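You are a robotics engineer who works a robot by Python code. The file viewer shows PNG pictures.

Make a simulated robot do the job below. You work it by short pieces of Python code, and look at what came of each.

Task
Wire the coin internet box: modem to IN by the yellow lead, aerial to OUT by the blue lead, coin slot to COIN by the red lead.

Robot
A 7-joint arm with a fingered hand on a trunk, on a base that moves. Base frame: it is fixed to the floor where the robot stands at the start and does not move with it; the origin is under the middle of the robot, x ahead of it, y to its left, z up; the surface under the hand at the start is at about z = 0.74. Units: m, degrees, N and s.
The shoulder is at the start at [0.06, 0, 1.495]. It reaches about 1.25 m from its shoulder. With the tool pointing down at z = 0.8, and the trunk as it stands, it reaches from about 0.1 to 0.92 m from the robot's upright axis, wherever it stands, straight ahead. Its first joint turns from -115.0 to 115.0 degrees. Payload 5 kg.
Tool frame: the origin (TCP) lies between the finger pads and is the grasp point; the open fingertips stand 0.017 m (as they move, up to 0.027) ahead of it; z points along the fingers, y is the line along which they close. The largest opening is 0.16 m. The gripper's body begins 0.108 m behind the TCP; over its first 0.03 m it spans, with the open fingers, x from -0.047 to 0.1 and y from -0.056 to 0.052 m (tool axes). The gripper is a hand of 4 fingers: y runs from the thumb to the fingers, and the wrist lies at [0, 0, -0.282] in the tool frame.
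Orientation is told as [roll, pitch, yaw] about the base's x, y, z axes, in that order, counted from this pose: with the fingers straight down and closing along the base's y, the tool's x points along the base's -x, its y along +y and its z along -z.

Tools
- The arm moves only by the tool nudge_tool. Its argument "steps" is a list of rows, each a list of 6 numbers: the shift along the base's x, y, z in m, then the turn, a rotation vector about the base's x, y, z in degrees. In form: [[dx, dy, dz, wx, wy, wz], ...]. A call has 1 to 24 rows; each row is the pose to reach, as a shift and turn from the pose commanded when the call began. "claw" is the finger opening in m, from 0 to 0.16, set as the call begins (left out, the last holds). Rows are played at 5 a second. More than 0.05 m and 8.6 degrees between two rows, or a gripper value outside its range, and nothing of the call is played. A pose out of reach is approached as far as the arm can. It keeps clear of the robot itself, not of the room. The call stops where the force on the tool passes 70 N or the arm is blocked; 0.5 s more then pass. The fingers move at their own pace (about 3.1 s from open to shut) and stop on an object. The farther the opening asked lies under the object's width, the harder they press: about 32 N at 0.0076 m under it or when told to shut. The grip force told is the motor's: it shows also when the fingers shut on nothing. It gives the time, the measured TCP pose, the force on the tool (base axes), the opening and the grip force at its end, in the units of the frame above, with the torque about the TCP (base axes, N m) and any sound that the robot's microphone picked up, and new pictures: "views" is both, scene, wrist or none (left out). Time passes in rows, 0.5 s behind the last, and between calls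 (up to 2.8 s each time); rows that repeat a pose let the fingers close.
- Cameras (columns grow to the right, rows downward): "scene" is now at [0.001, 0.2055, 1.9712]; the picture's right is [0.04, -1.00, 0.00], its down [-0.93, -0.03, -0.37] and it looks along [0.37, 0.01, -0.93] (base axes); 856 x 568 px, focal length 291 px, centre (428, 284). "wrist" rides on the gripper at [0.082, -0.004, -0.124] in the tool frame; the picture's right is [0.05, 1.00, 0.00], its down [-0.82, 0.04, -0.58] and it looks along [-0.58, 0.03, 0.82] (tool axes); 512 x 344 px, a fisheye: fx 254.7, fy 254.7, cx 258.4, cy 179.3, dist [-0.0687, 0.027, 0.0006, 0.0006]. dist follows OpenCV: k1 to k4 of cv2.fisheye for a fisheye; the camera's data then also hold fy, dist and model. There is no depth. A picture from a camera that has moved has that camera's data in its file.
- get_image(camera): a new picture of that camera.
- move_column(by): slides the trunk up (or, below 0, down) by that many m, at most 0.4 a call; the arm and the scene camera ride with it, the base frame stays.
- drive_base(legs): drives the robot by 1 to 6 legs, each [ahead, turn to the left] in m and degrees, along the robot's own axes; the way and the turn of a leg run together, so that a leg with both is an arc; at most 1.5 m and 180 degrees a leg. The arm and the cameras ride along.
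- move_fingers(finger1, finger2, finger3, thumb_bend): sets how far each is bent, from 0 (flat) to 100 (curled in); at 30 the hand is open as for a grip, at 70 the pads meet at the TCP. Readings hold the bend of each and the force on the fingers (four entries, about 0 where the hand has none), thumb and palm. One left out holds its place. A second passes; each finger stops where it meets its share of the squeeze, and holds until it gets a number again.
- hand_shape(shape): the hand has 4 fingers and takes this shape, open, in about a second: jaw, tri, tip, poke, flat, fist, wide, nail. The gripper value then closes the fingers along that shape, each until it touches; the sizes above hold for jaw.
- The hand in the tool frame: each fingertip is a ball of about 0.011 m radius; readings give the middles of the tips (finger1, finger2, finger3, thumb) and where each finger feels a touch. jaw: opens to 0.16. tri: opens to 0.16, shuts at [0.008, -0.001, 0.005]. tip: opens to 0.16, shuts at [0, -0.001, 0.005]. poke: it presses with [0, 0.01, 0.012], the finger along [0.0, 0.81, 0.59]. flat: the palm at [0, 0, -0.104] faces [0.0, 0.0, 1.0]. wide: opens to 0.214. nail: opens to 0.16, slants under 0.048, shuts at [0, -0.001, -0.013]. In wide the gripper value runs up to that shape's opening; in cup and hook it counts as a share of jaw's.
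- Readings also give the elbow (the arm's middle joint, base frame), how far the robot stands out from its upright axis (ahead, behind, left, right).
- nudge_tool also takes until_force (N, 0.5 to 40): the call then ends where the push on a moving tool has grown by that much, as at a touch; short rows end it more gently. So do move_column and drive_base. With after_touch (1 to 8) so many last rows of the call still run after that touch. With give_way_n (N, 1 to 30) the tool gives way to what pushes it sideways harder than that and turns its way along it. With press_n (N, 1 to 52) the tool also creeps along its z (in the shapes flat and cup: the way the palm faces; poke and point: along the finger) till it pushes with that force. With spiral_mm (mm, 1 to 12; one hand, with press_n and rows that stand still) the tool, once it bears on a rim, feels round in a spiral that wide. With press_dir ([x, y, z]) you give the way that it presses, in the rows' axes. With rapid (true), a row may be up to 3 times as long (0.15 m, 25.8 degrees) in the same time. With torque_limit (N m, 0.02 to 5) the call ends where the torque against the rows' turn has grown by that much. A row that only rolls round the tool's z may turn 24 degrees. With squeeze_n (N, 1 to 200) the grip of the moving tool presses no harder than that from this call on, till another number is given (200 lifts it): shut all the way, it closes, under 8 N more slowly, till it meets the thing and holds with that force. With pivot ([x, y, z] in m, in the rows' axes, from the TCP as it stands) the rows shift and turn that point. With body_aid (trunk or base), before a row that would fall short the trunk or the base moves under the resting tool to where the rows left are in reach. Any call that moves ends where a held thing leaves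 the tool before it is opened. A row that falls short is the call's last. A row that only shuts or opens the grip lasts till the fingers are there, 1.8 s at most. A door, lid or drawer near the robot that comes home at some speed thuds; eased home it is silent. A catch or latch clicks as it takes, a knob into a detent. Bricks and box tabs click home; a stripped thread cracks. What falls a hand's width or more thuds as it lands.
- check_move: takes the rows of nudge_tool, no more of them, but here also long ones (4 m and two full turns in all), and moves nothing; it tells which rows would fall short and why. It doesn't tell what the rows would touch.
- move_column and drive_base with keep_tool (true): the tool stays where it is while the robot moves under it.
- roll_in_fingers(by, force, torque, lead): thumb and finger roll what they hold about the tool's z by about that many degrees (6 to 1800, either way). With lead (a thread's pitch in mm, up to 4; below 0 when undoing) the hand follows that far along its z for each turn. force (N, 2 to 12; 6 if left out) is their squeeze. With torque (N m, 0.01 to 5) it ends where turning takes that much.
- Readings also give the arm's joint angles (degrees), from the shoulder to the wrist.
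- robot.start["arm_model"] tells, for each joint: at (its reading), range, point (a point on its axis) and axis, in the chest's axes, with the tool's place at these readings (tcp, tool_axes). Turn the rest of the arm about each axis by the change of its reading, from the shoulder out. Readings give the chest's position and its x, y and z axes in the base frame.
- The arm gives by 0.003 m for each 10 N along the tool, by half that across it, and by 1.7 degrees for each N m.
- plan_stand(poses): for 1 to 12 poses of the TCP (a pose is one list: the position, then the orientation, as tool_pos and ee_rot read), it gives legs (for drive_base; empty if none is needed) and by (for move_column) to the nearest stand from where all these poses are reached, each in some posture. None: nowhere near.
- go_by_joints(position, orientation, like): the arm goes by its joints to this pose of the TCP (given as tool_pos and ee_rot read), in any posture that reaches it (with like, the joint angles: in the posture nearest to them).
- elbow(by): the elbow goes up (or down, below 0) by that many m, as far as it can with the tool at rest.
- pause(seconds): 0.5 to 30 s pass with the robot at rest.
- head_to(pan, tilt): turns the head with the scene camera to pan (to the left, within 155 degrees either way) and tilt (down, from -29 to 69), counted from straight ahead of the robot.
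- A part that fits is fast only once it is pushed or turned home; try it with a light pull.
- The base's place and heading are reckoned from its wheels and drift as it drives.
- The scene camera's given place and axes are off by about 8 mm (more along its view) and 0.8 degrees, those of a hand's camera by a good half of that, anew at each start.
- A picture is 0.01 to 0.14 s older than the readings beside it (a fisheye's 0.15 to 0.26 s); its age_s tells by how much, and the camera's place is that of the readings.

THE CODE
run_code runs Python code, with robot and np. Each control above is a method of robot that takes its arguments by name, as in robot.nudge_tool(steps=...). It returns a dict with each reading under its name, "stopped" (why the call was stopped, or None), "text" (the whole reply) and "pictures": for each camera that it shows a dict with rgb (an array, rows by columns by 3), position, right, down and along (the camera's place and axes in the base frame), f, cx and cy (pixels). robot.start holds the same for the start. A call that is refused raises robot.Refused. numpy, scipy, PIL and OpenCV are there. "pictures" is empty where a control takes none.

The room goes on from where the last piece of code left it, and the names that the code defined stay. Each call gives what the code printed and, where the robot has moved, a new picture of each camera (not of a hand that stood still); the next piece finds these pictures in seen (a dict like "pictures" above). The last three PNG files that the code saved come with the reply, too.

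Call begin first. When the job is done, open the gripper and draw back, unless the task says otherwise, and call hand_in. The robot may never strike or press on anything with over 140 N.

Request:
begin()

```text
The code runs in /workdir/runs/start0.
t: 0.0
tool_pos: [0.6321, -0.0851, 1.2036]
ee_rot: [0.0, 0.0, 0.0]
contact_force: [-0.2, 0.1, 0.5]
moment: [0.0, -0.01, 0.03]
grip_width: 0.1601
gripper_force: 0.1
shape: jaw
bend: [30.0, 30.0, 30.0, 30.0]
finger forces: [0.0, 0.0, 0.1, 0.1, 0.0, 0.0]
fingertips: [[0.0297, 0.0893, 0.0069], [-0.0004, 0.0901, 0.0074], [-0.0293, 0.0893, 0.0068], [-0.0003, -0.0919, 0.0044]]
joint angles: [7.0, 35.9, -1.9, 116.6, 2.5, 27.5, -100.8]
elbow: [0.386, -0.0423, 1.8753]
trunk travel left (down, up): [-0.85, 0.14]
robot x, y, heading: [0.0009, -0.0016, -0.2]
stands out: [0.693, 0.31, 0.35, 0.35]
chest position: [0.0005, 0.0012, 1.496]
chest axes: [[1.0, 0.0, -0.0001], [0.0, 1.0, -0.0001], [0.0001, 0.0001, 1.0]]
head pan, tilt: [2.1, 68.0]
at 0 s; pictures: scene, wrist
```

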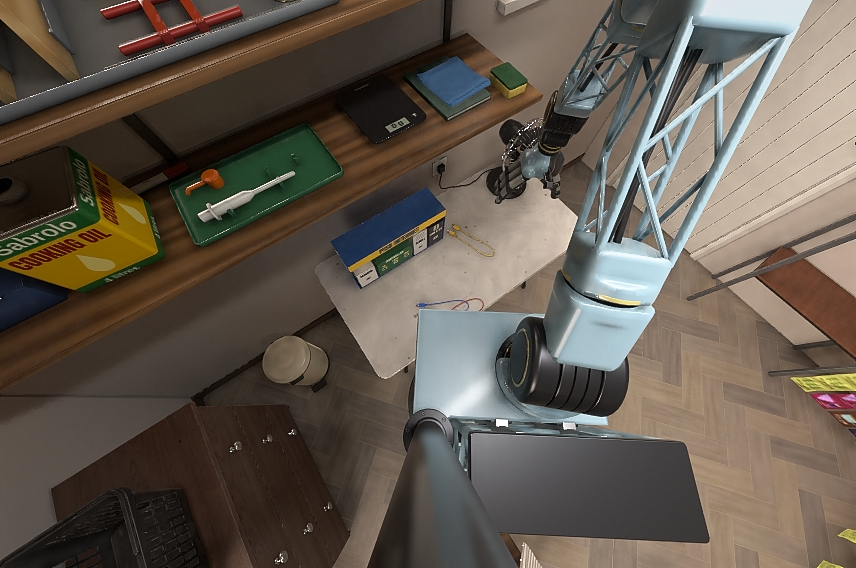

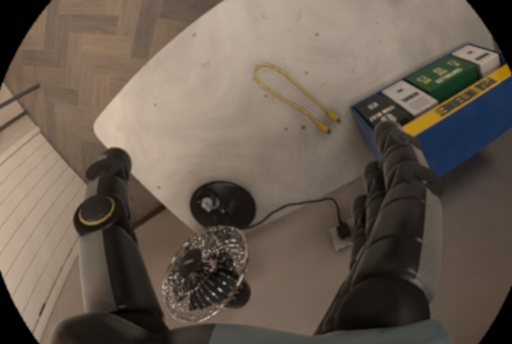

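```python
import numpy as np, cv2
from PIL import Image
s=robot.start
for k,v in s.items():
    if k not in('pictures','text'): print(k,v)
for c,p in s['pictures'].items():
    print(c,{k:v for k,v in p.items() if k!='rgb'})
def crop(p,box,sc,name):
    im=Image.fromarray(p['rgb']).crop(box)
    im=im.resize((int(im.width*sc),int(im.height*sc)),Image.LANCZOS); im.save(name)
crop(s['pictures']['scene'],(300,160,600,390),4,'a.png')
crop(s['pictures']['wrist'],(0,0,512,344),2.5,'b.png')
```

```text
stopped None
t 0.0
tool_pos [0.6321, -0.0851, 1.2036]
ee_rot [0.0, 0.0, 0.0]
contact_force [-0.2, 0.1, 0.5]
moment [0.0, -0.01, 0.03]
grip_width 0.1601
gripper_force 0.1
shape jaw
bend [30.0, 30.0, 30.0, 30.0]
finger forces [0.0, 0.0, 0.1, 0.1, 0.0, 0.0]
fingertips [[0.0297, 0.0893, 0.0069], [-0.0004, 0.0901, 0.0074], [-0.0293, 0.0893, 0.0068], [-0.0003, -0.0919, 0.0044]]
joint angles [7.0, 35.9, -1.9, 116.6, 2.5, 27.5, -100.8]
elbow [0.386, -0.0423, 1.8753]
trunk travel left (down, up) [-0.85, 0.14]
robot x, y, heading [0.0009, -0.0016, -0.2]
stands out [0.693, 0.31, 0.35, 0.35]
chest position [0.0005, 0.0012, 1.496]
chest axes [[1.0, 0.0, -0.0001], [0.0, 1.0, -0.0001], [0.0001, 0.0001, 1.0]]
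head pan, tilt [2.1, 68.0]
arm_model {'at': [7.0, 35.93, -1.92, 116.58, 2.5, 27.53, -100.78], 'range': [[-112.0, 112.0], [-18.0, 155.0], [-147.0, 147.0], [2.0, 147.0], [-164.0, 164.0], [-115.0, 115.0], [-172.0, 172.0]], 'point': [[0.0599, -0.0001, -0.0999], [0.0599, -0.0001, 0.0001], [0.1471, -0.0108, 0.1214], [0.3851, -0.0415, 0.379], [0.49, -0.0595, 0.2682], [0.6323, -0.0864, -0.0096], [0.6323, -0.0864, -0.0796]], 'axis': [[0.0001, 0.0001, -1.0], [0.1219, 0.9925, 0.0001], [0.5823, -0.0716, 0.8098], [0.1488, 0.9887, -0.0196], [0.4542, -0.086, -0.8867], [0.187, 0.9824, 0.0005], [0.0001, 0.0005, -1.0]], 'slides': [False, False, False, False, False, False, False], 'tcp': [0.6324, -0.0863, -0.2914], 'tool_axes': [[-1.0, 0.0001, -0.0001], [0.0001, 1.0, 0.0005], [0.0001, 0.0005, -1.0]]}
scene {'position': array([1.0000e-03, 2.0550e-01, 1.9712e+00]), 'right': array([ 0.036 , -0.9994,  0.    ]), 'down': array([-0.9266, -0.0334, -0.3746]), 'along': array([ 0.3744,  0.0134, -0.9272]), 'f': 290.7, 'cx': 428.0, 'cy': 284.0, 'age_s': 0.017}
wrist {'position': array([ 0.5498, -0.0915,  1.3274]), 'right': array([-0.0524,  0.9987,  0.0021]), 'down': array([0.8151, 0.0415, 0.5778]), 'along': array([ 0.5769,  0.0319, -0.8162]), 'f': 254.7, 'cx': 258.4, 'cy': 179.3, 'fy': 254.7, 'dist': array([-0.0687,  0.027 ,  0.0006,  0.0006]), 'model': 'fisheye', 'age_s': 0.198}
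at 0 s; pictures: a.png, b.png
```

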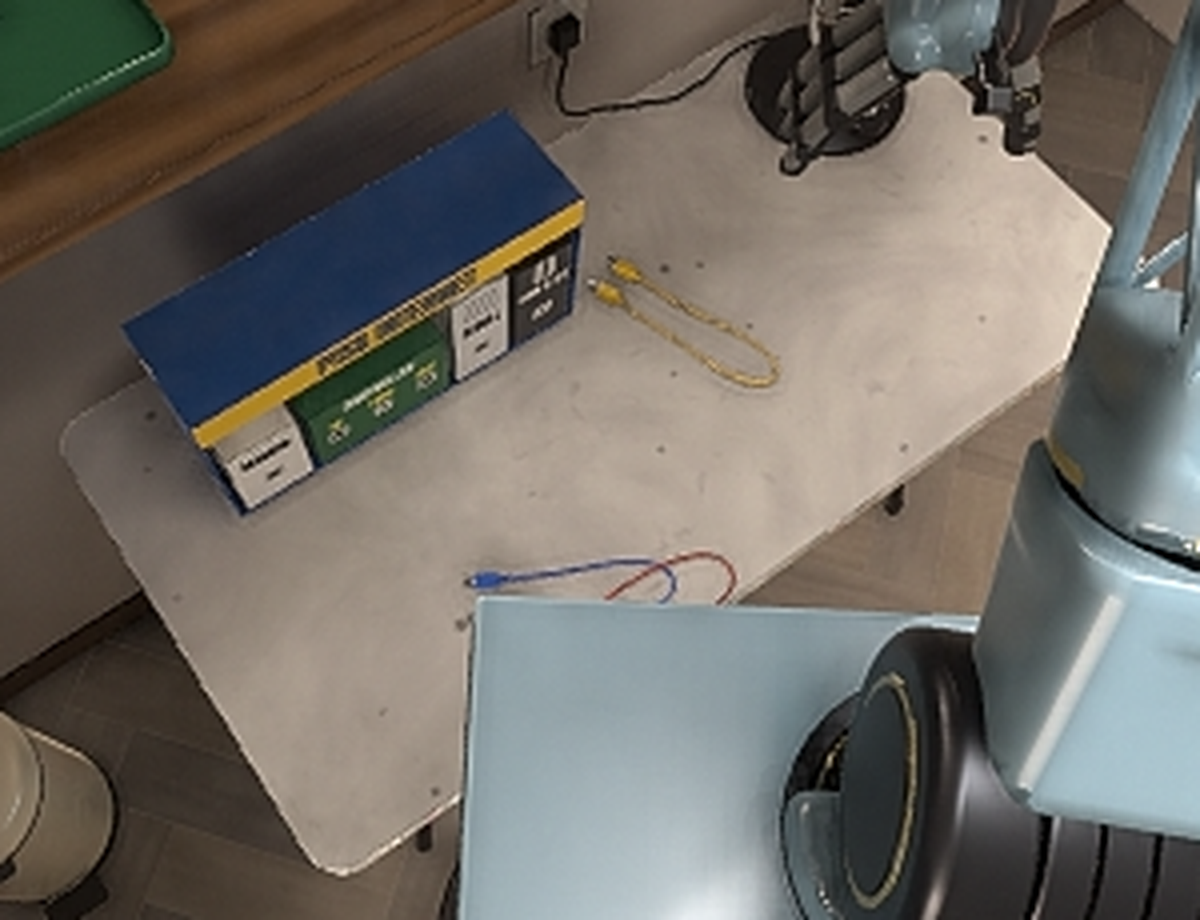

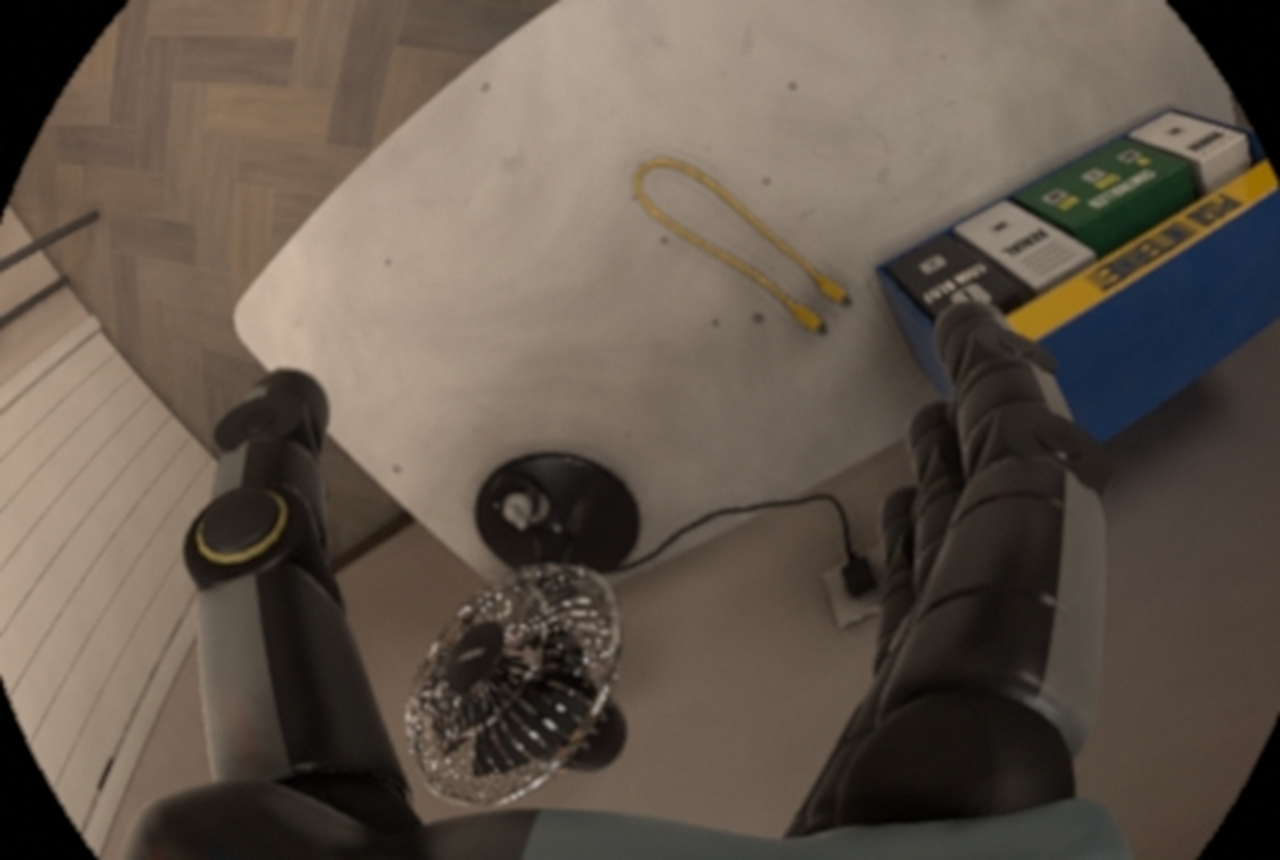

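```python
from scipy.spatial.transform import Rotation as Rot
import time, pickle
np.set_printoptions(precision=4,suppress=True,linewidth=160)
def ray(p,u,v):
    if p.get('model')=='fisheye':
        K=np.array([[p['f'],0,p['cx']],[0,p['fy'],p['cy']],[0,0,1.]])
        xd=(u-p['cx'])/p['f']; yd=(v-p['cy'])/p['fy']; td=np.hypot(xd,yd); th=td
        k=p['dist']
        for i in range(20):
            f=th*(1+k[0]*th**2+k[1]*th**4+k[2]*th**6+k[3]*th**8)-td
            df=1+3*k[0]*th**2+5*k[1]*th**4+7*k[2]*th**6+9*k[3]*th**8
            th-=f/df
        s=np.sin(th)/td if td>1e-9 else 1
        c=np.array([xd*s,yd*s,np.cos(th)])
    else:
        c=np.array([(u-p['cx'])/p['f'],(v-p['cy'])/p['f'],1.])
    d=c[0]*np.array(p['right'])+c[1]*np.array(p['down'])+c[2]*np.array(p['along'])
    return np.array(p['position'],float),d/np.linalg.norm(d)
def onz(p,u,v,z):
    o,d=ray(p,u,v); return o+d*(z-o[2])/d[2]
def proj(p,X):
    X=np.atleast_2d(np.array(X,float))-np.array(p['position'])
    x=X@np.array(p['right']);y=X@np.array(p['down']);z=X@np.array(p['along'])
    if p.get('model')=='fisheye':
        r=np.hypot(x,y); th=np.arctan2(r,z); k=p['dist']
        td=th*(1+k[0]*th**2+k[1]*th**4+k[2]*th**6+k[3]*th**8)
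        s=td/np.maximum(r,1e-12)
        return np.stack([p['cx']+p['f']*x*s,p['cy']+p['fy']*y*s],-1).squeeze()
    return np.stack([p['cx']+p['f']*x/z,p['cy']+p['f']*y/z],-1).squeeze()
def tri(obs):
    A=np.zeros((3,3));b=np.zeros(3);rs=[ray(*o) for o in obs]
    for o,d in rs:
        M=np.eye(3)-np.outer(d,d);A+=M;b+=M@o
    X=np.linalg.solve(A,b)
    return X,[round(float(np.linalg.norm(np.cross(X-o,d))),4) for o,d in rs]
S0=s['pictures']['scene'];W0=s['pictures']['wrist']
def sc(u,v): return (S0,300+u/4,160+v/4)
def wr(u,v): return (W0,u/2.5,v/2.5)
print('yellow plugs',tri([sc(625,268),wr(808,318)]),tri([sc(610,295),wr(833,290)]))
print('box bottom right',tri([sc(575,315),wr(880,270)]))
print('box bottom left',tri([sc(243,514),wr(1172,110)]))
print('box top front right',tri([sc(583,200),wr(1030,345)]))
print('box top back right',tri([sc(505,112),wr(1100,440)]))
print('speck',tri([sc(904,448),wr(485,87)]),tri([sc(660,449),wr(793,86)]))
for n,(u,v) in dict(tbl=(62,440),tfl=(335,875),tfr=(1110,232),tf=(740,598),blue=(485,580),red=(735,570),fan=(825,90)).items():
    print(n,onz(*sc(u,v),0.74))
for z in (1.1,1.2,1.3,1.4,1.5): print(z,onz(S0,543,97,z),onz(S0,0,390,z),onz(S0,467,33,z))
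```

```text
yellow plugs (array([0.7976, 0.0917, 0.7447]), [0.0069, 0.0069]) (array([0.7609, 0.1112, 0.7454]), [0.0041, 0.0041])
box bottom right (array([0.7295, 0.1545, 0.7513]), [0.0024, 0.0024])
box bottom left (array([0.4578, 0.5224, 0.7419]), [0.0074, 0.0074])
box top front right (array([0.685 , 0.1582, 1.0252]), [0.0106, 0.0106])
box top back right (array([0.7464, 0.2362, 1.0557]), [0.0228, 0.0228])
speck (array([ 0.5713, -0.2308,  0.7462]), [0.0034, 0.0034]) (array([0.5602, 0.0489, 0.7373]), [0.006, 0.006])
tbl [0.5496 0.7496 0.74  ]
tfl [0.0795 0.3869 0.74  ]
tfr [ 0.883  -0.5152  0.74  ]
tf [ 0.386  -0.0324  0.74  ]
blue [0.3966 0.2496 0.74  ]
red [ 0.4183 -0.028   0.74  ]
fan [ 1.0949 -0.1716  0.74  ]
1.1 [ 1.2511 -0.2521  1.1   ] [-0.0125  1.4115  1.1   ] [1.7027 0.073  1.1   ]
1.2 [ 1.1076 -0.1996  1.2   ] [-0.0109  1.2731  1.2   ] [1.5073 0.0882 1.2   ]
1.3 [ 0.9641 -0.1471  1.3   ] [-0.0094  1.1347  1.3   ] [1.312  0.1034 1.3   ]
1.4 [ 0.8206 -0.0945  1.4   ] [-0.0078  0.9962  1.4   ] [1.1167 0.1186 1.4   ]
1.5 [ 0.6771 -0.042   1.5   ] [-0.0063  0.8578  1.5   ] [0.9214 0.1338 1.5   ]
at 0 s; pictures: none, as the robot has not moved
```

```python
r=robot.move_column(by=-0.15)
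print(r['text'])
r=robot.head_to(pan=20,tilt=50)
S1=r['pictures']['scene']
print({k:v for k,v in S1.items() if k!='rgb'})
```

```text
t: 2.4
tool_pos: [0.6313, -0.0862, 1.0531]
ee_rot: [0.0, 0.0, 0.0]
contact_force: [-0.6, 0.3, -0.1]
moment: [0.0, 0.0, 0.0]
grip_width: 0.1601
gripper_force: 0.1
shape: jaw
bend: [30.0, 30.0, 30.0, 30.0]
finger forces: [0.1, 0.0, 0.0, 0.0, 0.1, 0.1]
fingertips: [[0.0297, 0.0893, 0.0069], [-0.0004, 0.0901, 0.0074], [-0.0293, 0.0893, 0.0068], [-0.0003, -0.0919, 0.0044]]
joint angles: [7.1, 36.0, -1.8, 116.6, 2.3, 27.5, -100.6]
elbow: [0.3866, -0.0399, 1.7223]
trunk travel left (down, up): [-0.7, 0.29]
robot x, y, heading: [0.0009, -0.0016, -0.2]
stands out: [0.693, 0.31, 0.35, 0.35]
chest position: [0.0018, 0.0002, 1.345]
chest axes: [[1.0, 0.0, -0.0003], [0.0, 1.0, 0.0], [0.0003, 0.0, 1.0]]
head pan, tilt: [2.1, 68.0]
{'position': array([0.0188, 0.2318, 1.845 ]), 'right': array([ 0.3416, -0.9398,  0.    ]), 'down': array([-0.721 , -0.2621, -0.6414]), 'along': array([ 0.6029,  0.2191, -0.7672]), 'f': 290.7, 'cx': 428.0, 'cy': 284.0, 'age_s': 0.035}
at 4 s; pictures: scene, wrist
```

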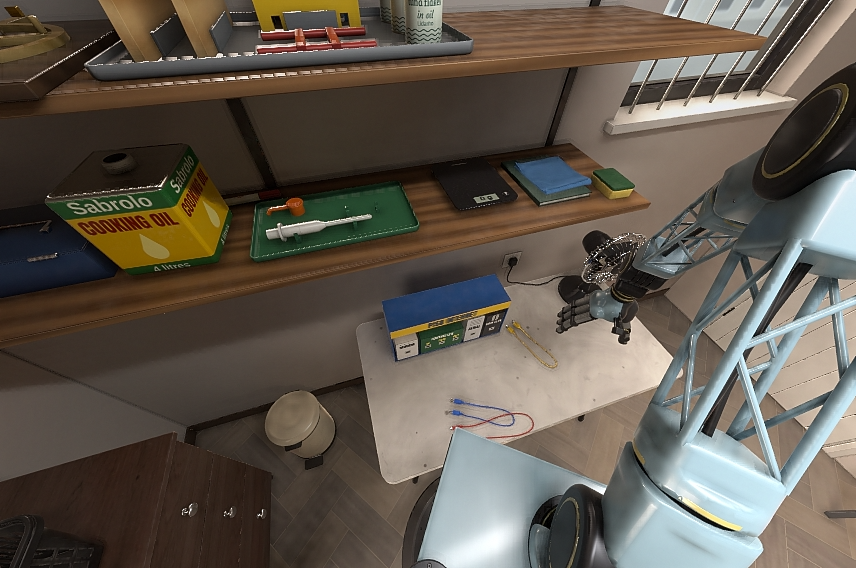

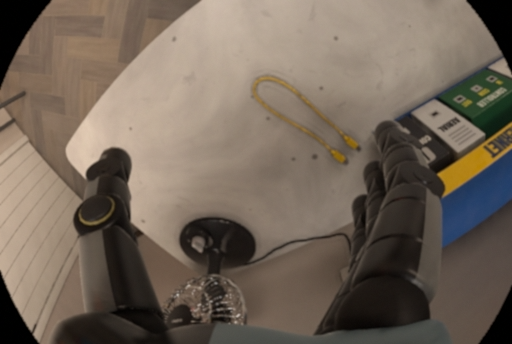

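```python
W1=seen['wrist']
n=np.array([0.804,0.594,0]);t=np.array([0.594,-0.804,0])
for nm,a,b in [('lower shelf front right',(543,95),(650,204)),('lower shelf back right',(467,33),(571,144)),('scoop',(210,178),(296,206)),('scale corner',(377,143),(459,209)),('top tray',(340,2),(472,50)),('red',(121,50),(258,50)),('box tfr',(446,210),(511,301)),('box tfl',(348,267),(388,333)),('box tbl',(331,241),(383,302)),('box tbr',(426,188),(495,274))]:
    X,e=tri([(S0,*a),(S1,*b)]);print(nm,X,e,X@n,X@t)
crop(S1,(340,250,620,470),4.5,'a.png')
```

```text
lower shelf front right [ 0.8721 -0.111   1.3704] [0.0002, 0.0002] 0.6352724451965281 0.6072787088911439
lower shelf back right [1.1562 0.1142 1.3793] [0.0014, 0.0014] 0.9974002721374875 0.5949784772803542
scoop [0.488  0.7561 1.4094] [0.0002, 0.0002] 0.8414913810082524 -0.3180063564838646
scale corner [0.6213 0.3645 1.4056] [0.0034, 0.0034] 0.7160313114164546 0.07601670764106426
top tray [0.5047 0.3448 1.7462] [0.0003, 0.0003] 0.6106107095616536 0.02261281803901329
red [0.3763 0.5867 1.7539] [0.0009, 0.0009] 0.6510253592275649 -0.2481769953546982
box tfr [0.7837 0.1556 0.9091] [0.0013, 0.0013] 0.7225037935966682 0.34041260977254606
box tfl [0.487  0.5512 0.9105] [0.0071, 0.0071] 0.7189752758526259 -0.15383792315259495
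box tbl [0.6413 0.6587 0.8523] [0.0018, 0.0018] 0.9068676439264085 -0.14867494192871256
box tbr [0.8525 0.245  0.9654] [0.0004, 0.0004] 0.8309841189453883 0.3093887202446207
at 4 s; pictures: a.png
```

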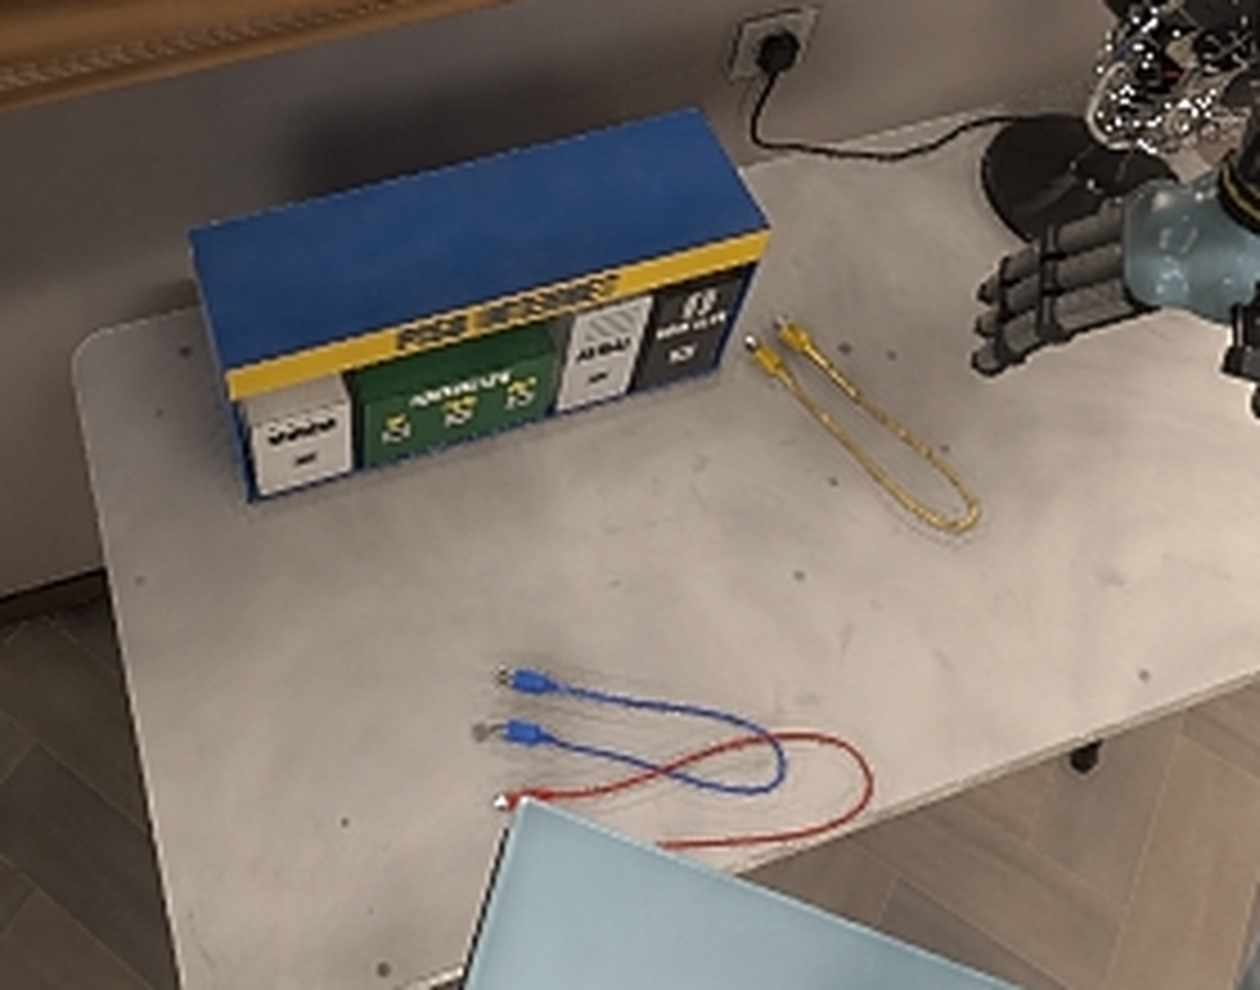

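```python
R0=np.diag([-1.,1,-1])
def Rof(e): return Rot.from_euler('xyz',e,degrees=True).as_matrix()@R0
def eof(R): return Rot.from_matrix(R@R0).as_euler('xyz',degrees=True)
def NT(a,b,z): return a*n+b*t+np.array([0,0,z])
last=r
def brief(r):
    print('t',r['t'],'pos',r['tool_pos'],'rot',r['ee_rot'],'F',r['contact_force'],'M',r['moment'],'w',r['grip_width'],'gf',r['gripper_force'],'stop',r['stopped'], 'snd',r.get('sound'))
def keep(r,show=True):
    global last
    last=r
    if show: brief(r)
    return r
def cur(): return np.array(last['tool_pos'],float),Rof(last['ee_rot'])
def rows_to(P,R,step=0.03,astep=6.0,P0=None,Rr=None):
    p0,r0=cur()
    if P0 is not None: p0=P0;r0=Rr
    d=np.array(P)-p0; w=Rot.from_matrix(R@r0.T).as_rotvec(degrees=True)
    N=int(max(1,np.ceil(np.linalg.norm(d)/step),np.ceil(np.linalg.norm(w)/astep)))
    return [list(d*(i/N))+list(w*(i/N)) for i in range(1,N+1)]
def go(P,e=None,step=0.03,astep=6.0,show=True,**kw):
    R=cur()[1] if e is None else (Rof(e) if np.ndim(e)==1 else e)
    for k in range(6):
        rows=rows_to(P,R,step,astep)
        more=len(rows)>24
        r=robot.nudge_tool(steps=[[float(x) for x in q] for q in rows[:24]],**kw)
        keep(r,show and (not more or r['stopped']))
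        if r['stopped'] or not more: break
    return r
def chk(P,e):
    R=Rof(e) if np.ndim(e)==1 else e
    rows=rows_to(P,R,0.08,15)
    print(robot.check_move(steps=[[float(x) for x in q] for q in rows[:24]])['text'])
pics=[]
def snap(cam='wrist'):
    r=robot.get_image(camera=cam); p=r['pictures'][cam]
    p['tool_pos']=np.array(r.get('tool_pos',last['tool_pos']));p['ee_rot']=np.array(r.get('ee_rot',last['ee_rot']))
    pics.append(p); return p
chk(NT(0.55,0.2,0.92),[0,-20,36.5])
r=go(NT(0.55,0.2,0.92),[0,-20,36.5])
print(r['text'])
A1=snap()
print(robot.get_image(camera='wrist').keys())
```

```text
every row is in reach
fingertips at the last pose, as now bent (base frame): [[0.488, 0.223, 0.904], [0.511, 0.24, 0.914], [0.533, 0.256, 0.924], [0.618, 0.093, 0.917]]
t 6.1 pos [0.562, 0.1654, 0.9199] rot [-0.1, -19.8, 36.6] F [0.4, 0.4, -0.4] M [0.05, -0.02, 0.04] w 0.1601 gf 0.0 stop None snd None
t: 6.1
tool_pos: [0.562, 0.1654, 0.9199]
ee_rot: [-0.1, -19.8, 36.6]
contact_force: [0.4, 0.4, -0.4]
moment: [0.05, -0.02, 0.04]
grip_width: 0.1601
gripper_force: 0.0
shape: jaw
bend: [30.0, 30.0, 30.0, 30.0]
finger forces: [0.0, 0.0, 0.2, 0.0, 0.0, 0.0]
fingertips: [[0.0299, 0.0897, 0.0062], [0.0003, 0.0896, 0.0053], [-0.0303, 0.0899, 0.006], [-0.0003, -0.0919, 0.0044]]
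joint angles: [-5.1, 48.6, 9.9, 132.6, -3.2, -18.8, -112.9]
elbow: [0.4596, 0.0417, 1.6419]
joints allow a turn about the tool's z of: [320.0, -160.0]
trunk travel left (down, up): [-0.7, 0.29]
robot x, y, heading: [0.0009, -0.0016, -0.2]
stands out: [0.64, 0.31, 0.359, 0.35]
chest position: [0.0001, -0.0007, 1.3441]
chest axes: [[1.0, -0.0001, 0.0], [0.0001, 1.0, 0.0002], [0.0, -0.0002, 1.0]]
head pan, tilt: [20.0, 50.1]
dict_keys(['stopped', 'text', 'taken', 'pictures'])
at 6 s; pictures: scene, wrist
```

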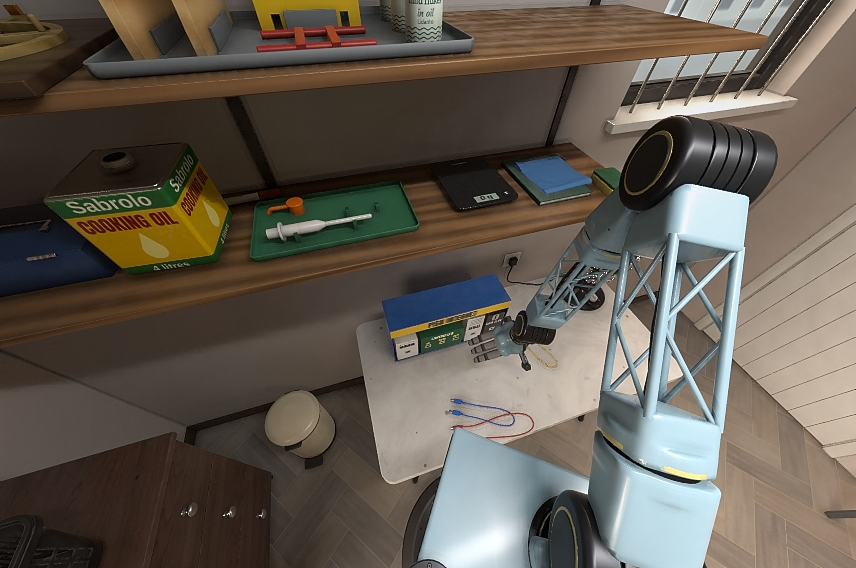

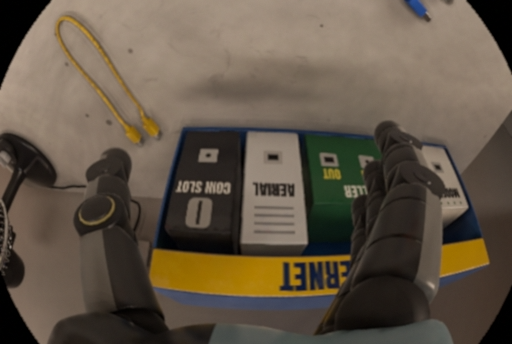

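```python
def plane_view(p,O,U,V,ur,vr,res):
    us=np.arange(ur[0],ur[1],res); vs=np.arange(vr[1],vr[0],-res)
    uu,vv=np.meshgrid(us,vs)
    X=np.array(O)+uu[...,None]*np.array(U)+vv[...,None]*np.array(V)
    px=proj(p,X.reshape(-1,3)).reshape(*uu.shape,2).astype(np.float32)
    return cv2.remap(p['rgb'],px[...,0],px[...,1],cv2.INTER_CUBIC)
def up(p,name,sc=2.5,box=None):
    im=Image.fromarray(p['rgb'])
    if box: im=im.crop(box)
    im=im.resize((int(im.width*sc),int(im.height*sc)),Image.LANCZOS).rotate(180); im.save(name)
r=go(NT(0.60,0.23,0.83),[0,-30,36.5]); robot.pause(seconds=0.5); A2=snap()
r=go(NT(0.60,0.09,0.83),[0,-30,36.5]); robot.pause(seconds=0.5); A3=snap()
r=go(NT(0.60,-0.05,0.83),[0,-30,36.5]); robot.pause(seconds=0.5); A4=snap()
print(last['joint angles'],last['elbow'])
for p,nm in((A2,'a.png'),(A3,'b.png'),(A4,'c.png')):
    crop(p,(0,0,512,344),2.5,nm)
```

```text
t 7.4 pos [0.6201, 0.1721, 0.8291] rot [0.1, -30.1, 36.5] F [1.0, -0.4, 0.4] M [0.02, -0.02, -0.01] w 0.1601 gf 0.0 stop None snd None
t 9.3 pos [0.5343, 0.2838, 0.8306] rot [0.1, -30.1, 36.5] F [0.0, 0.0, 0.2] M [-0.01, 0.05, 0.04] w 0.1601 gf 0.1 stop None snd None
t 11.2 pos [0.455, 0.3969, 0.8307] rot [0.0, -30.1, 36.4] F [-0.2, -0.8, 0.2] M [-0.02, -0.01, -0.03] w 0.1601 gf 0.1 stop None snd None
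[-29.4, 65.5, 18.2, 128.0, 20.8, -45.5, -112.7] [0.4631, 0.2439, 1.5177]
at 12 s; pictures: scene, wrist, a.png, b.png, c.png
```

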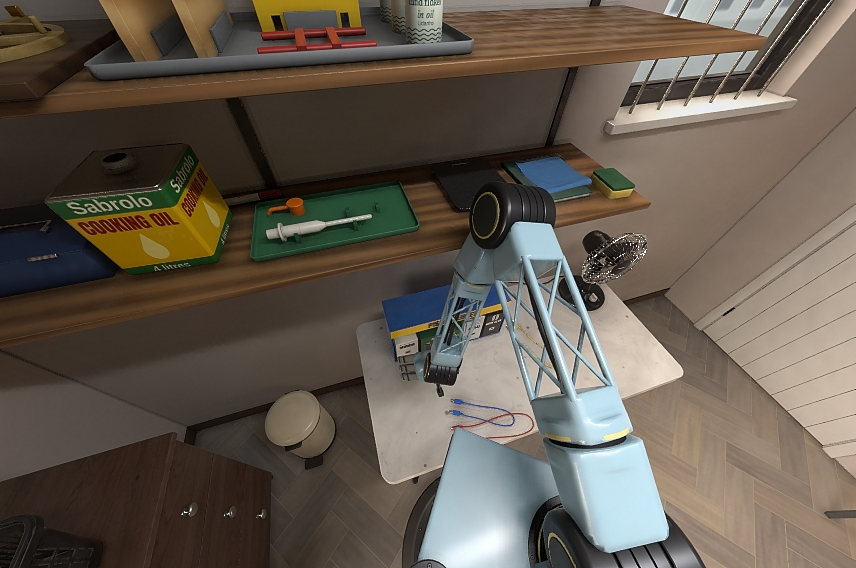

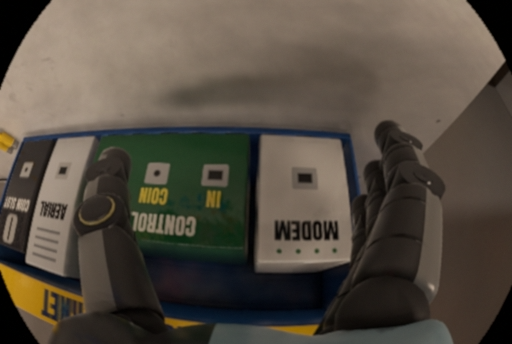

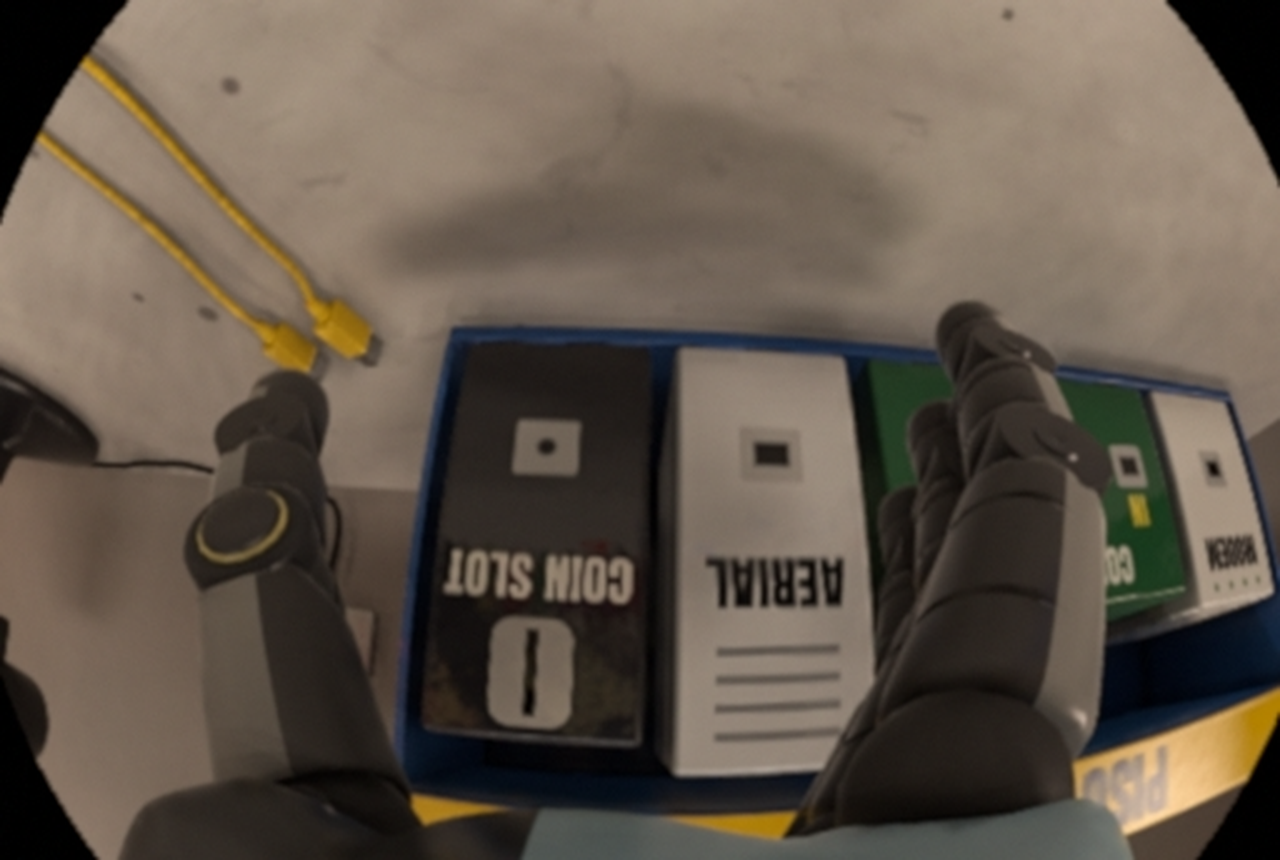

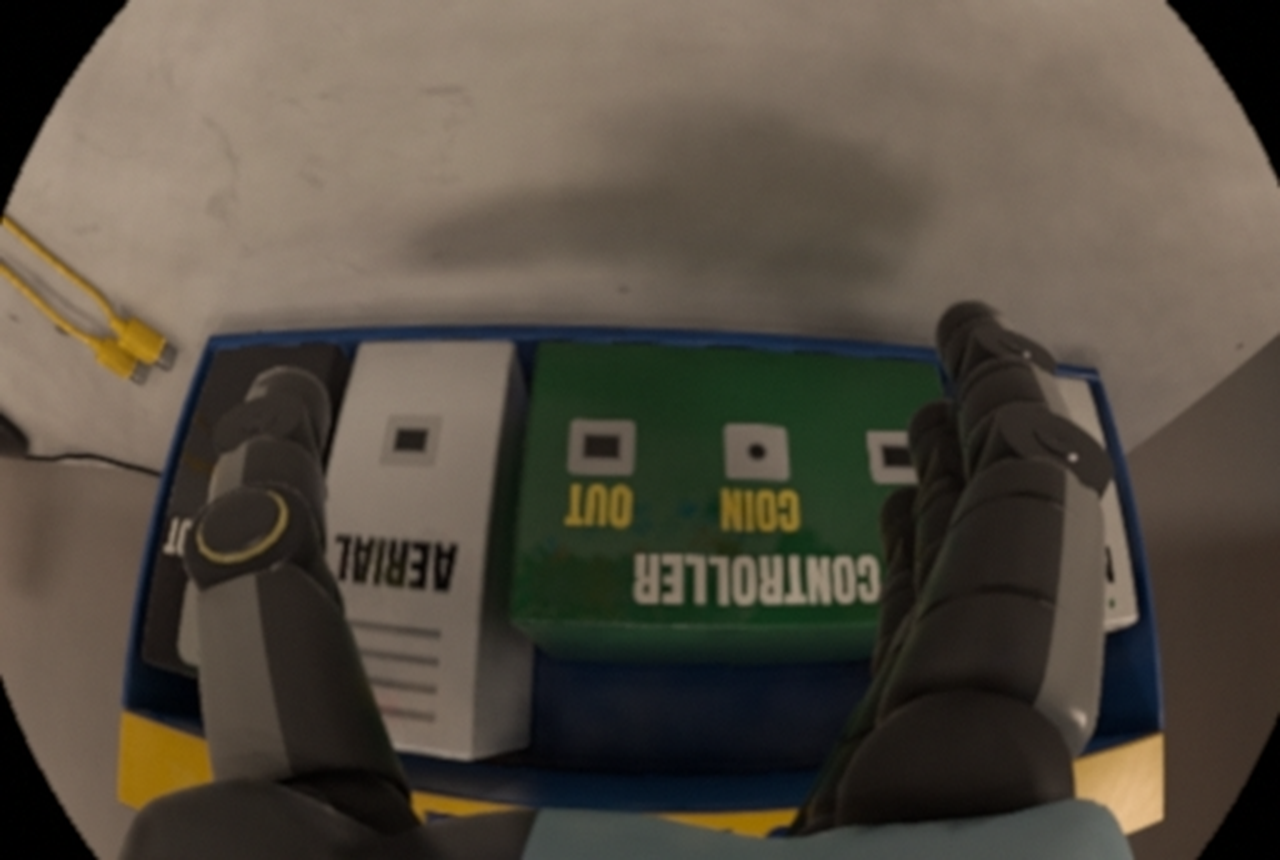

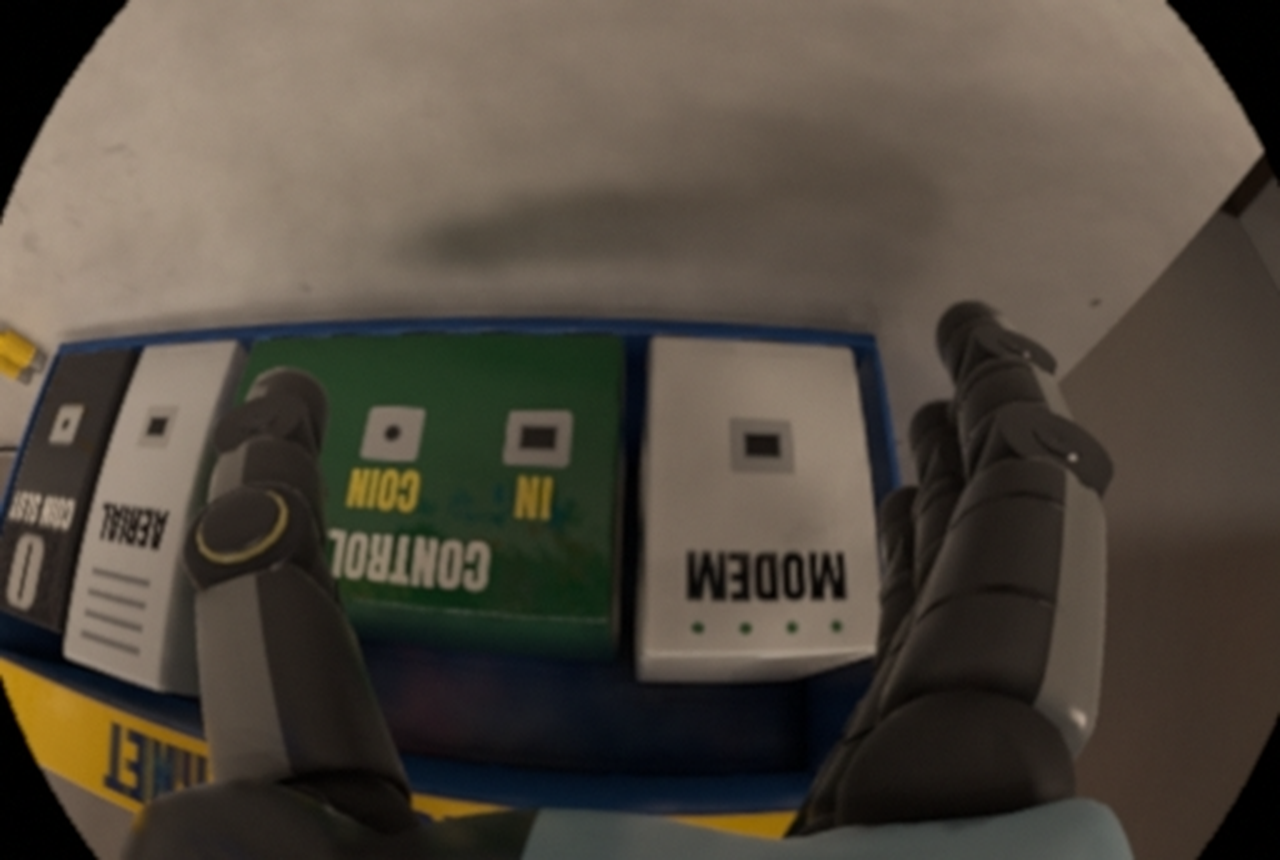

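```python
r=go(NT(0.5,0.1,0.95),[0,-20,36.5])
r=robot.head_to(pan=-150,tilt=60); B1=r['pictures']['scene']; Image.fromarray(B1['rgb']).save('a.png')
r=robot.head_to(pan=150,tilt=60); B2=r['pictures']['scene']; Image.fromarray(B2['rgb']).save('b.png')
for p in (B1,B2): print({k:v for k,v in p.items() if k!='rgb'})
```

```text
t 13.7 pos [0.4603, 0.2168, 0.9504] rot [-0.1, -20.0, 36.5] F [0.7, -0.4, -0.9] M [0.0, 0.0, -0.01] w 0.1601 gf 0.0 stop None snd None
{'position': array([-0.1221,  0.1675,  1.8298]), 'right': array([-0.4999,  0.8661, -0.0001]), 'down': array([ 0.75  ,  0.4328, -0.5002]), 'along': array([-0.4332, -0.2501, -0.8659]), 'f': 290.7, 'cx': 428.0, 'cy': 284.0, 'age_s': 0.037}
{'position': array([-0.1221,  0.2395,  1.8298]), 'right': array([ 0.5006,  0.8657, -0.0002]), 'down': array([ 0.7494, -0.4334, -0.5005]), 'along': array([-0.4334,  0.2504, -0.8657]), 'f': 290.7, 'cx': 428.0, 'cy': 284.0, 'age_s': 0.049}
at 21 s; pictures: scene, wrist, a.png, b.png
```

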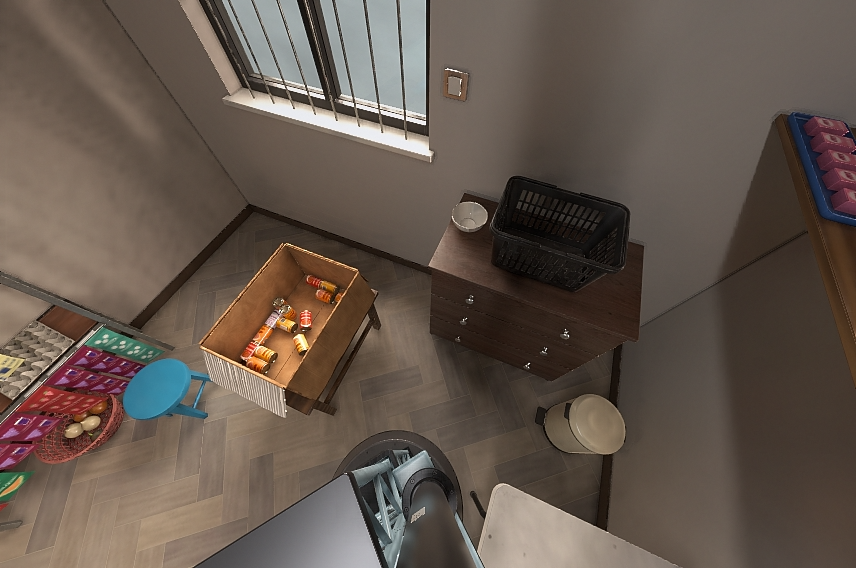

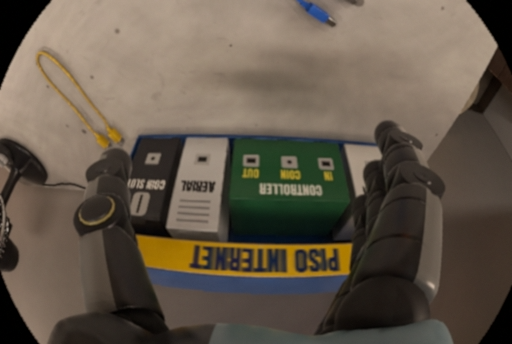

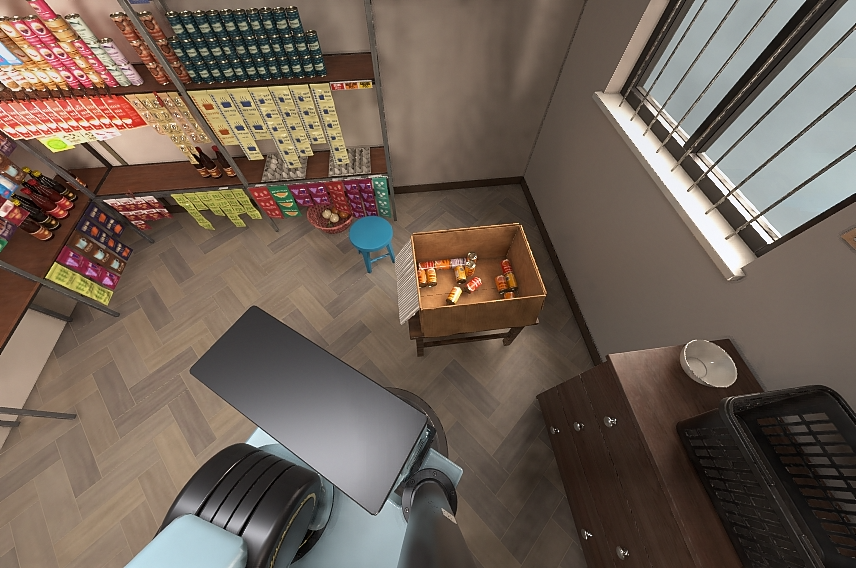

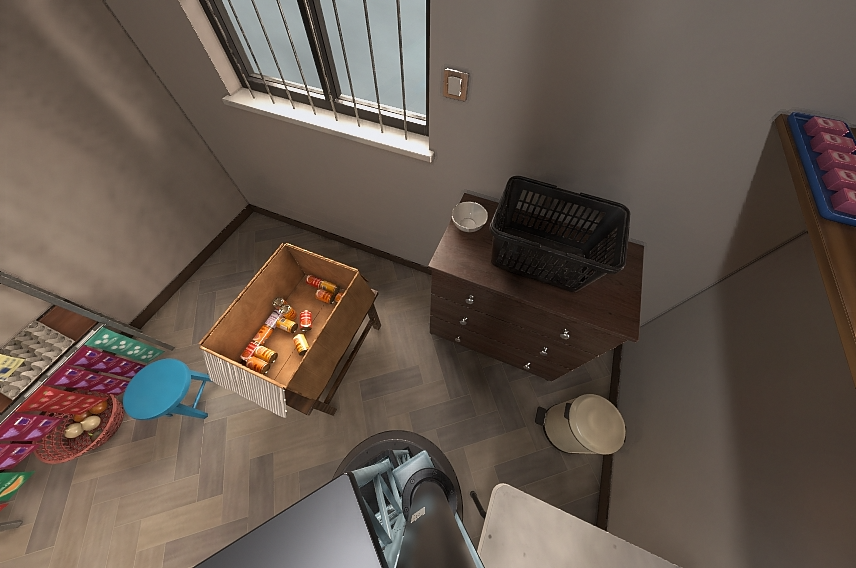

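```python
for nm,p,u,v,z in [('bench leg',B1,420,355,0),('bench leg2',B1,505,345,0),('bench leg',B2,332,413,0),('base rim',B1,443,420,0.25),('base rim',B2,395,431,0.25),('table foot',B2,473,492,0.02),('stool',B1,390,255,0)]:
    X=onz(p,u,v,z);print(nm,X,X@n,X@t)
for a,b in [((422,309),(285,388)),((546,294),(358,270)),((400,325),(285,417))]:
    X,e=tri([(B1,*a),(B2,*b)]);print(X,e,X@n,X@t)
for z in (0.5,0.6,0.7,0.8): X=onz(B1,422,309,z);print(z,X,X@n,X@t)
```

```text
bench leg [-0.5596 -0.144   0.    ] -0.5355108573157387 -0.2166146412539294
bench leg2 [-0.8915  0.2997  0.    ] -0.5387500686669429 -0.770476063625053
bench leg [-0.5698 -0.1437  0.    ] -0.5435303852230658 -0.22293383591993024
base rim [-0.2774  0.1633  0.25  ] -0.12602478845980244 -0.29605492233236
base rim [-0.2792  0.1448  0.25  ] -0.1384634057443767 -0.28231561048217285
table foot [0.1445 0.3494 0.02  ] 0.3237284340959332 -0.19505645256698814
stool [-1.1148 -0.744   0.    ] -1.338226620261819 -0.06396987358253738
[-0.5759 -0.1248  0.6783] [0.0002, 0.0002] -0.53718205789604 -0.24174590680212926
[-0.9747  0.33    0.605 ] [0.0051, 0.0051] -0.5876214145128258 -0.84424738222723
[-0.5461 -0.2391  0.4301] [0.0065, 0.0065] -0.5810964669089839 -0.13220433687692748
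0.5 [-0.6464 -0.1701  0.5   ] -0.6207804419156683 -0.2472147481757674
0.6 [-0.607  -0.1447  0.6   ] -0.5739984414708142 -0.2442054724819964
0.7 [-0.5676 -0.1193  0.7   ] -0.5272164410259604 -0.24119619678822538
0.8 [-0.5281 -0.0939  0.8   ] -0.4804344405811063 -0.23818692109445433
at 21 s; pictures: none, as the robot has not moved
```

```python
r=robot.drive_base(legs=[[-0.14,0]]); keep(r); print(r['robot x, y, heading'])
r=robot.head_to(pan=15,tilt=52); keep(r)
```

```text
t 22.5 pos [0.3221, 0.2176, 0.9489] rot [-0.1, -19.9, 36.3] F [0.1, -0.4, -0.4] M [0.03, 0.04, -0.01] w 0.1601 gf 0.0 stop None snd None
[-0.1354, 0.0021, -0.2]
t 25.1 pos [0.3213, 0.2164, 0.9494] rot [0.0, -19.9, 36.5] F [-0.6, -0.1, 0.1] M [0.0, 0.04, -0.03] w 0.1601 gf 0.1 stop None snd None
at 25 s; pictures: scene, wrist
```

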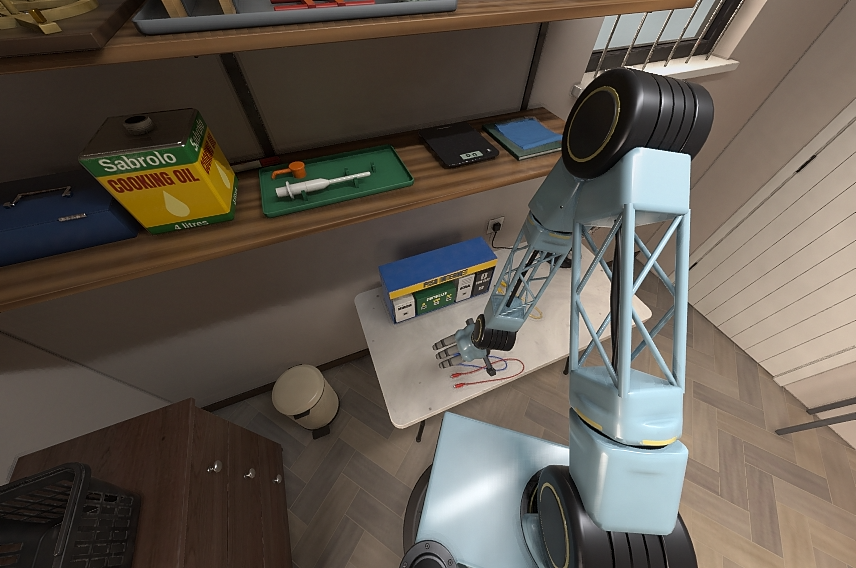

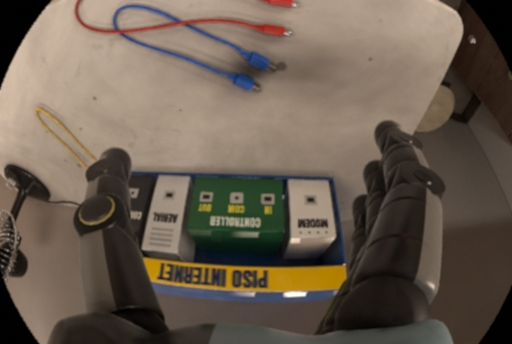

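```python
def look(P,e,**kw):
    r=go(P,e,**kw); keep(robot.pause(seconds=0.5),False); return snap()
C1=look([0.36,0.25,0.82],[0,0,90]); print(last['joint angles'],last['elbow'])
C2=look([0.27,0.24,0.82],[0,-10,80]); print(last['joint angles'],last['elbow'])
go(NT(0.55,0.3,0.9),[0,-15,55])
C3=look([0.775,0.10,0.82],[0,-15,55]); print(last['joint angles'],last['elbow'])
for p,nm in((C1,'a.png'),(C2,'b.png'),(C3,'c.png')):
    crop(p,(0,0,512,344),2.5,nm)
```

```text
t 27.6 pos [0.3592, 0.2497, 0.8208] rot [0.0, 0.0, 90.1] F [0.1, 0.4, 0.3] M [0.0, -0.04, 0.02] w 0.1601 gf 0.0 stop None snd None
[-29.4, 59.3, 0.3, 119.4, -9.9, 1.3, -140.7] [0.3148, 0.2212, 1.5603]
t 29.1 pos [0.2695, 0.2425, 0.8204] rot [-0.2, -10.0, 79.6] F [0.2, -0.2, 0.0] M [-0.06, -0.01, -0.03] w 0.1601 gf 0.0 stop None snd None
[-21.4, 60.7, 7.7, 133.0, -4.5, -19.3, -140.6] [0.3416, 0.1699, 1.554]
t 32.8 pos [0.6212, 0.0848, 0.8987] rot [-0.1, -15.0, 55.2] F [0.6, 1.1, 0.0] M [0.0, -0.01, 0.02] w 0.1601 gf 0.0 stop None snd None
t 34.5 pos [0.7707, 0.0962, 0.8218] rot [0.5, -15.1, 57.2] F [-11.1, -8.0, 4.6] M [0.36, 0.14, 1.42] w 0.16 gf 0.1 stop None snd None
[8.5, 77.4, 20.2, 66.0, -11.3, 31.3, -143.6] [0.412, -0.0603, 1.4134]
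at 35 s; pictures: scene, wrist, a.png, b.png, c.png
```

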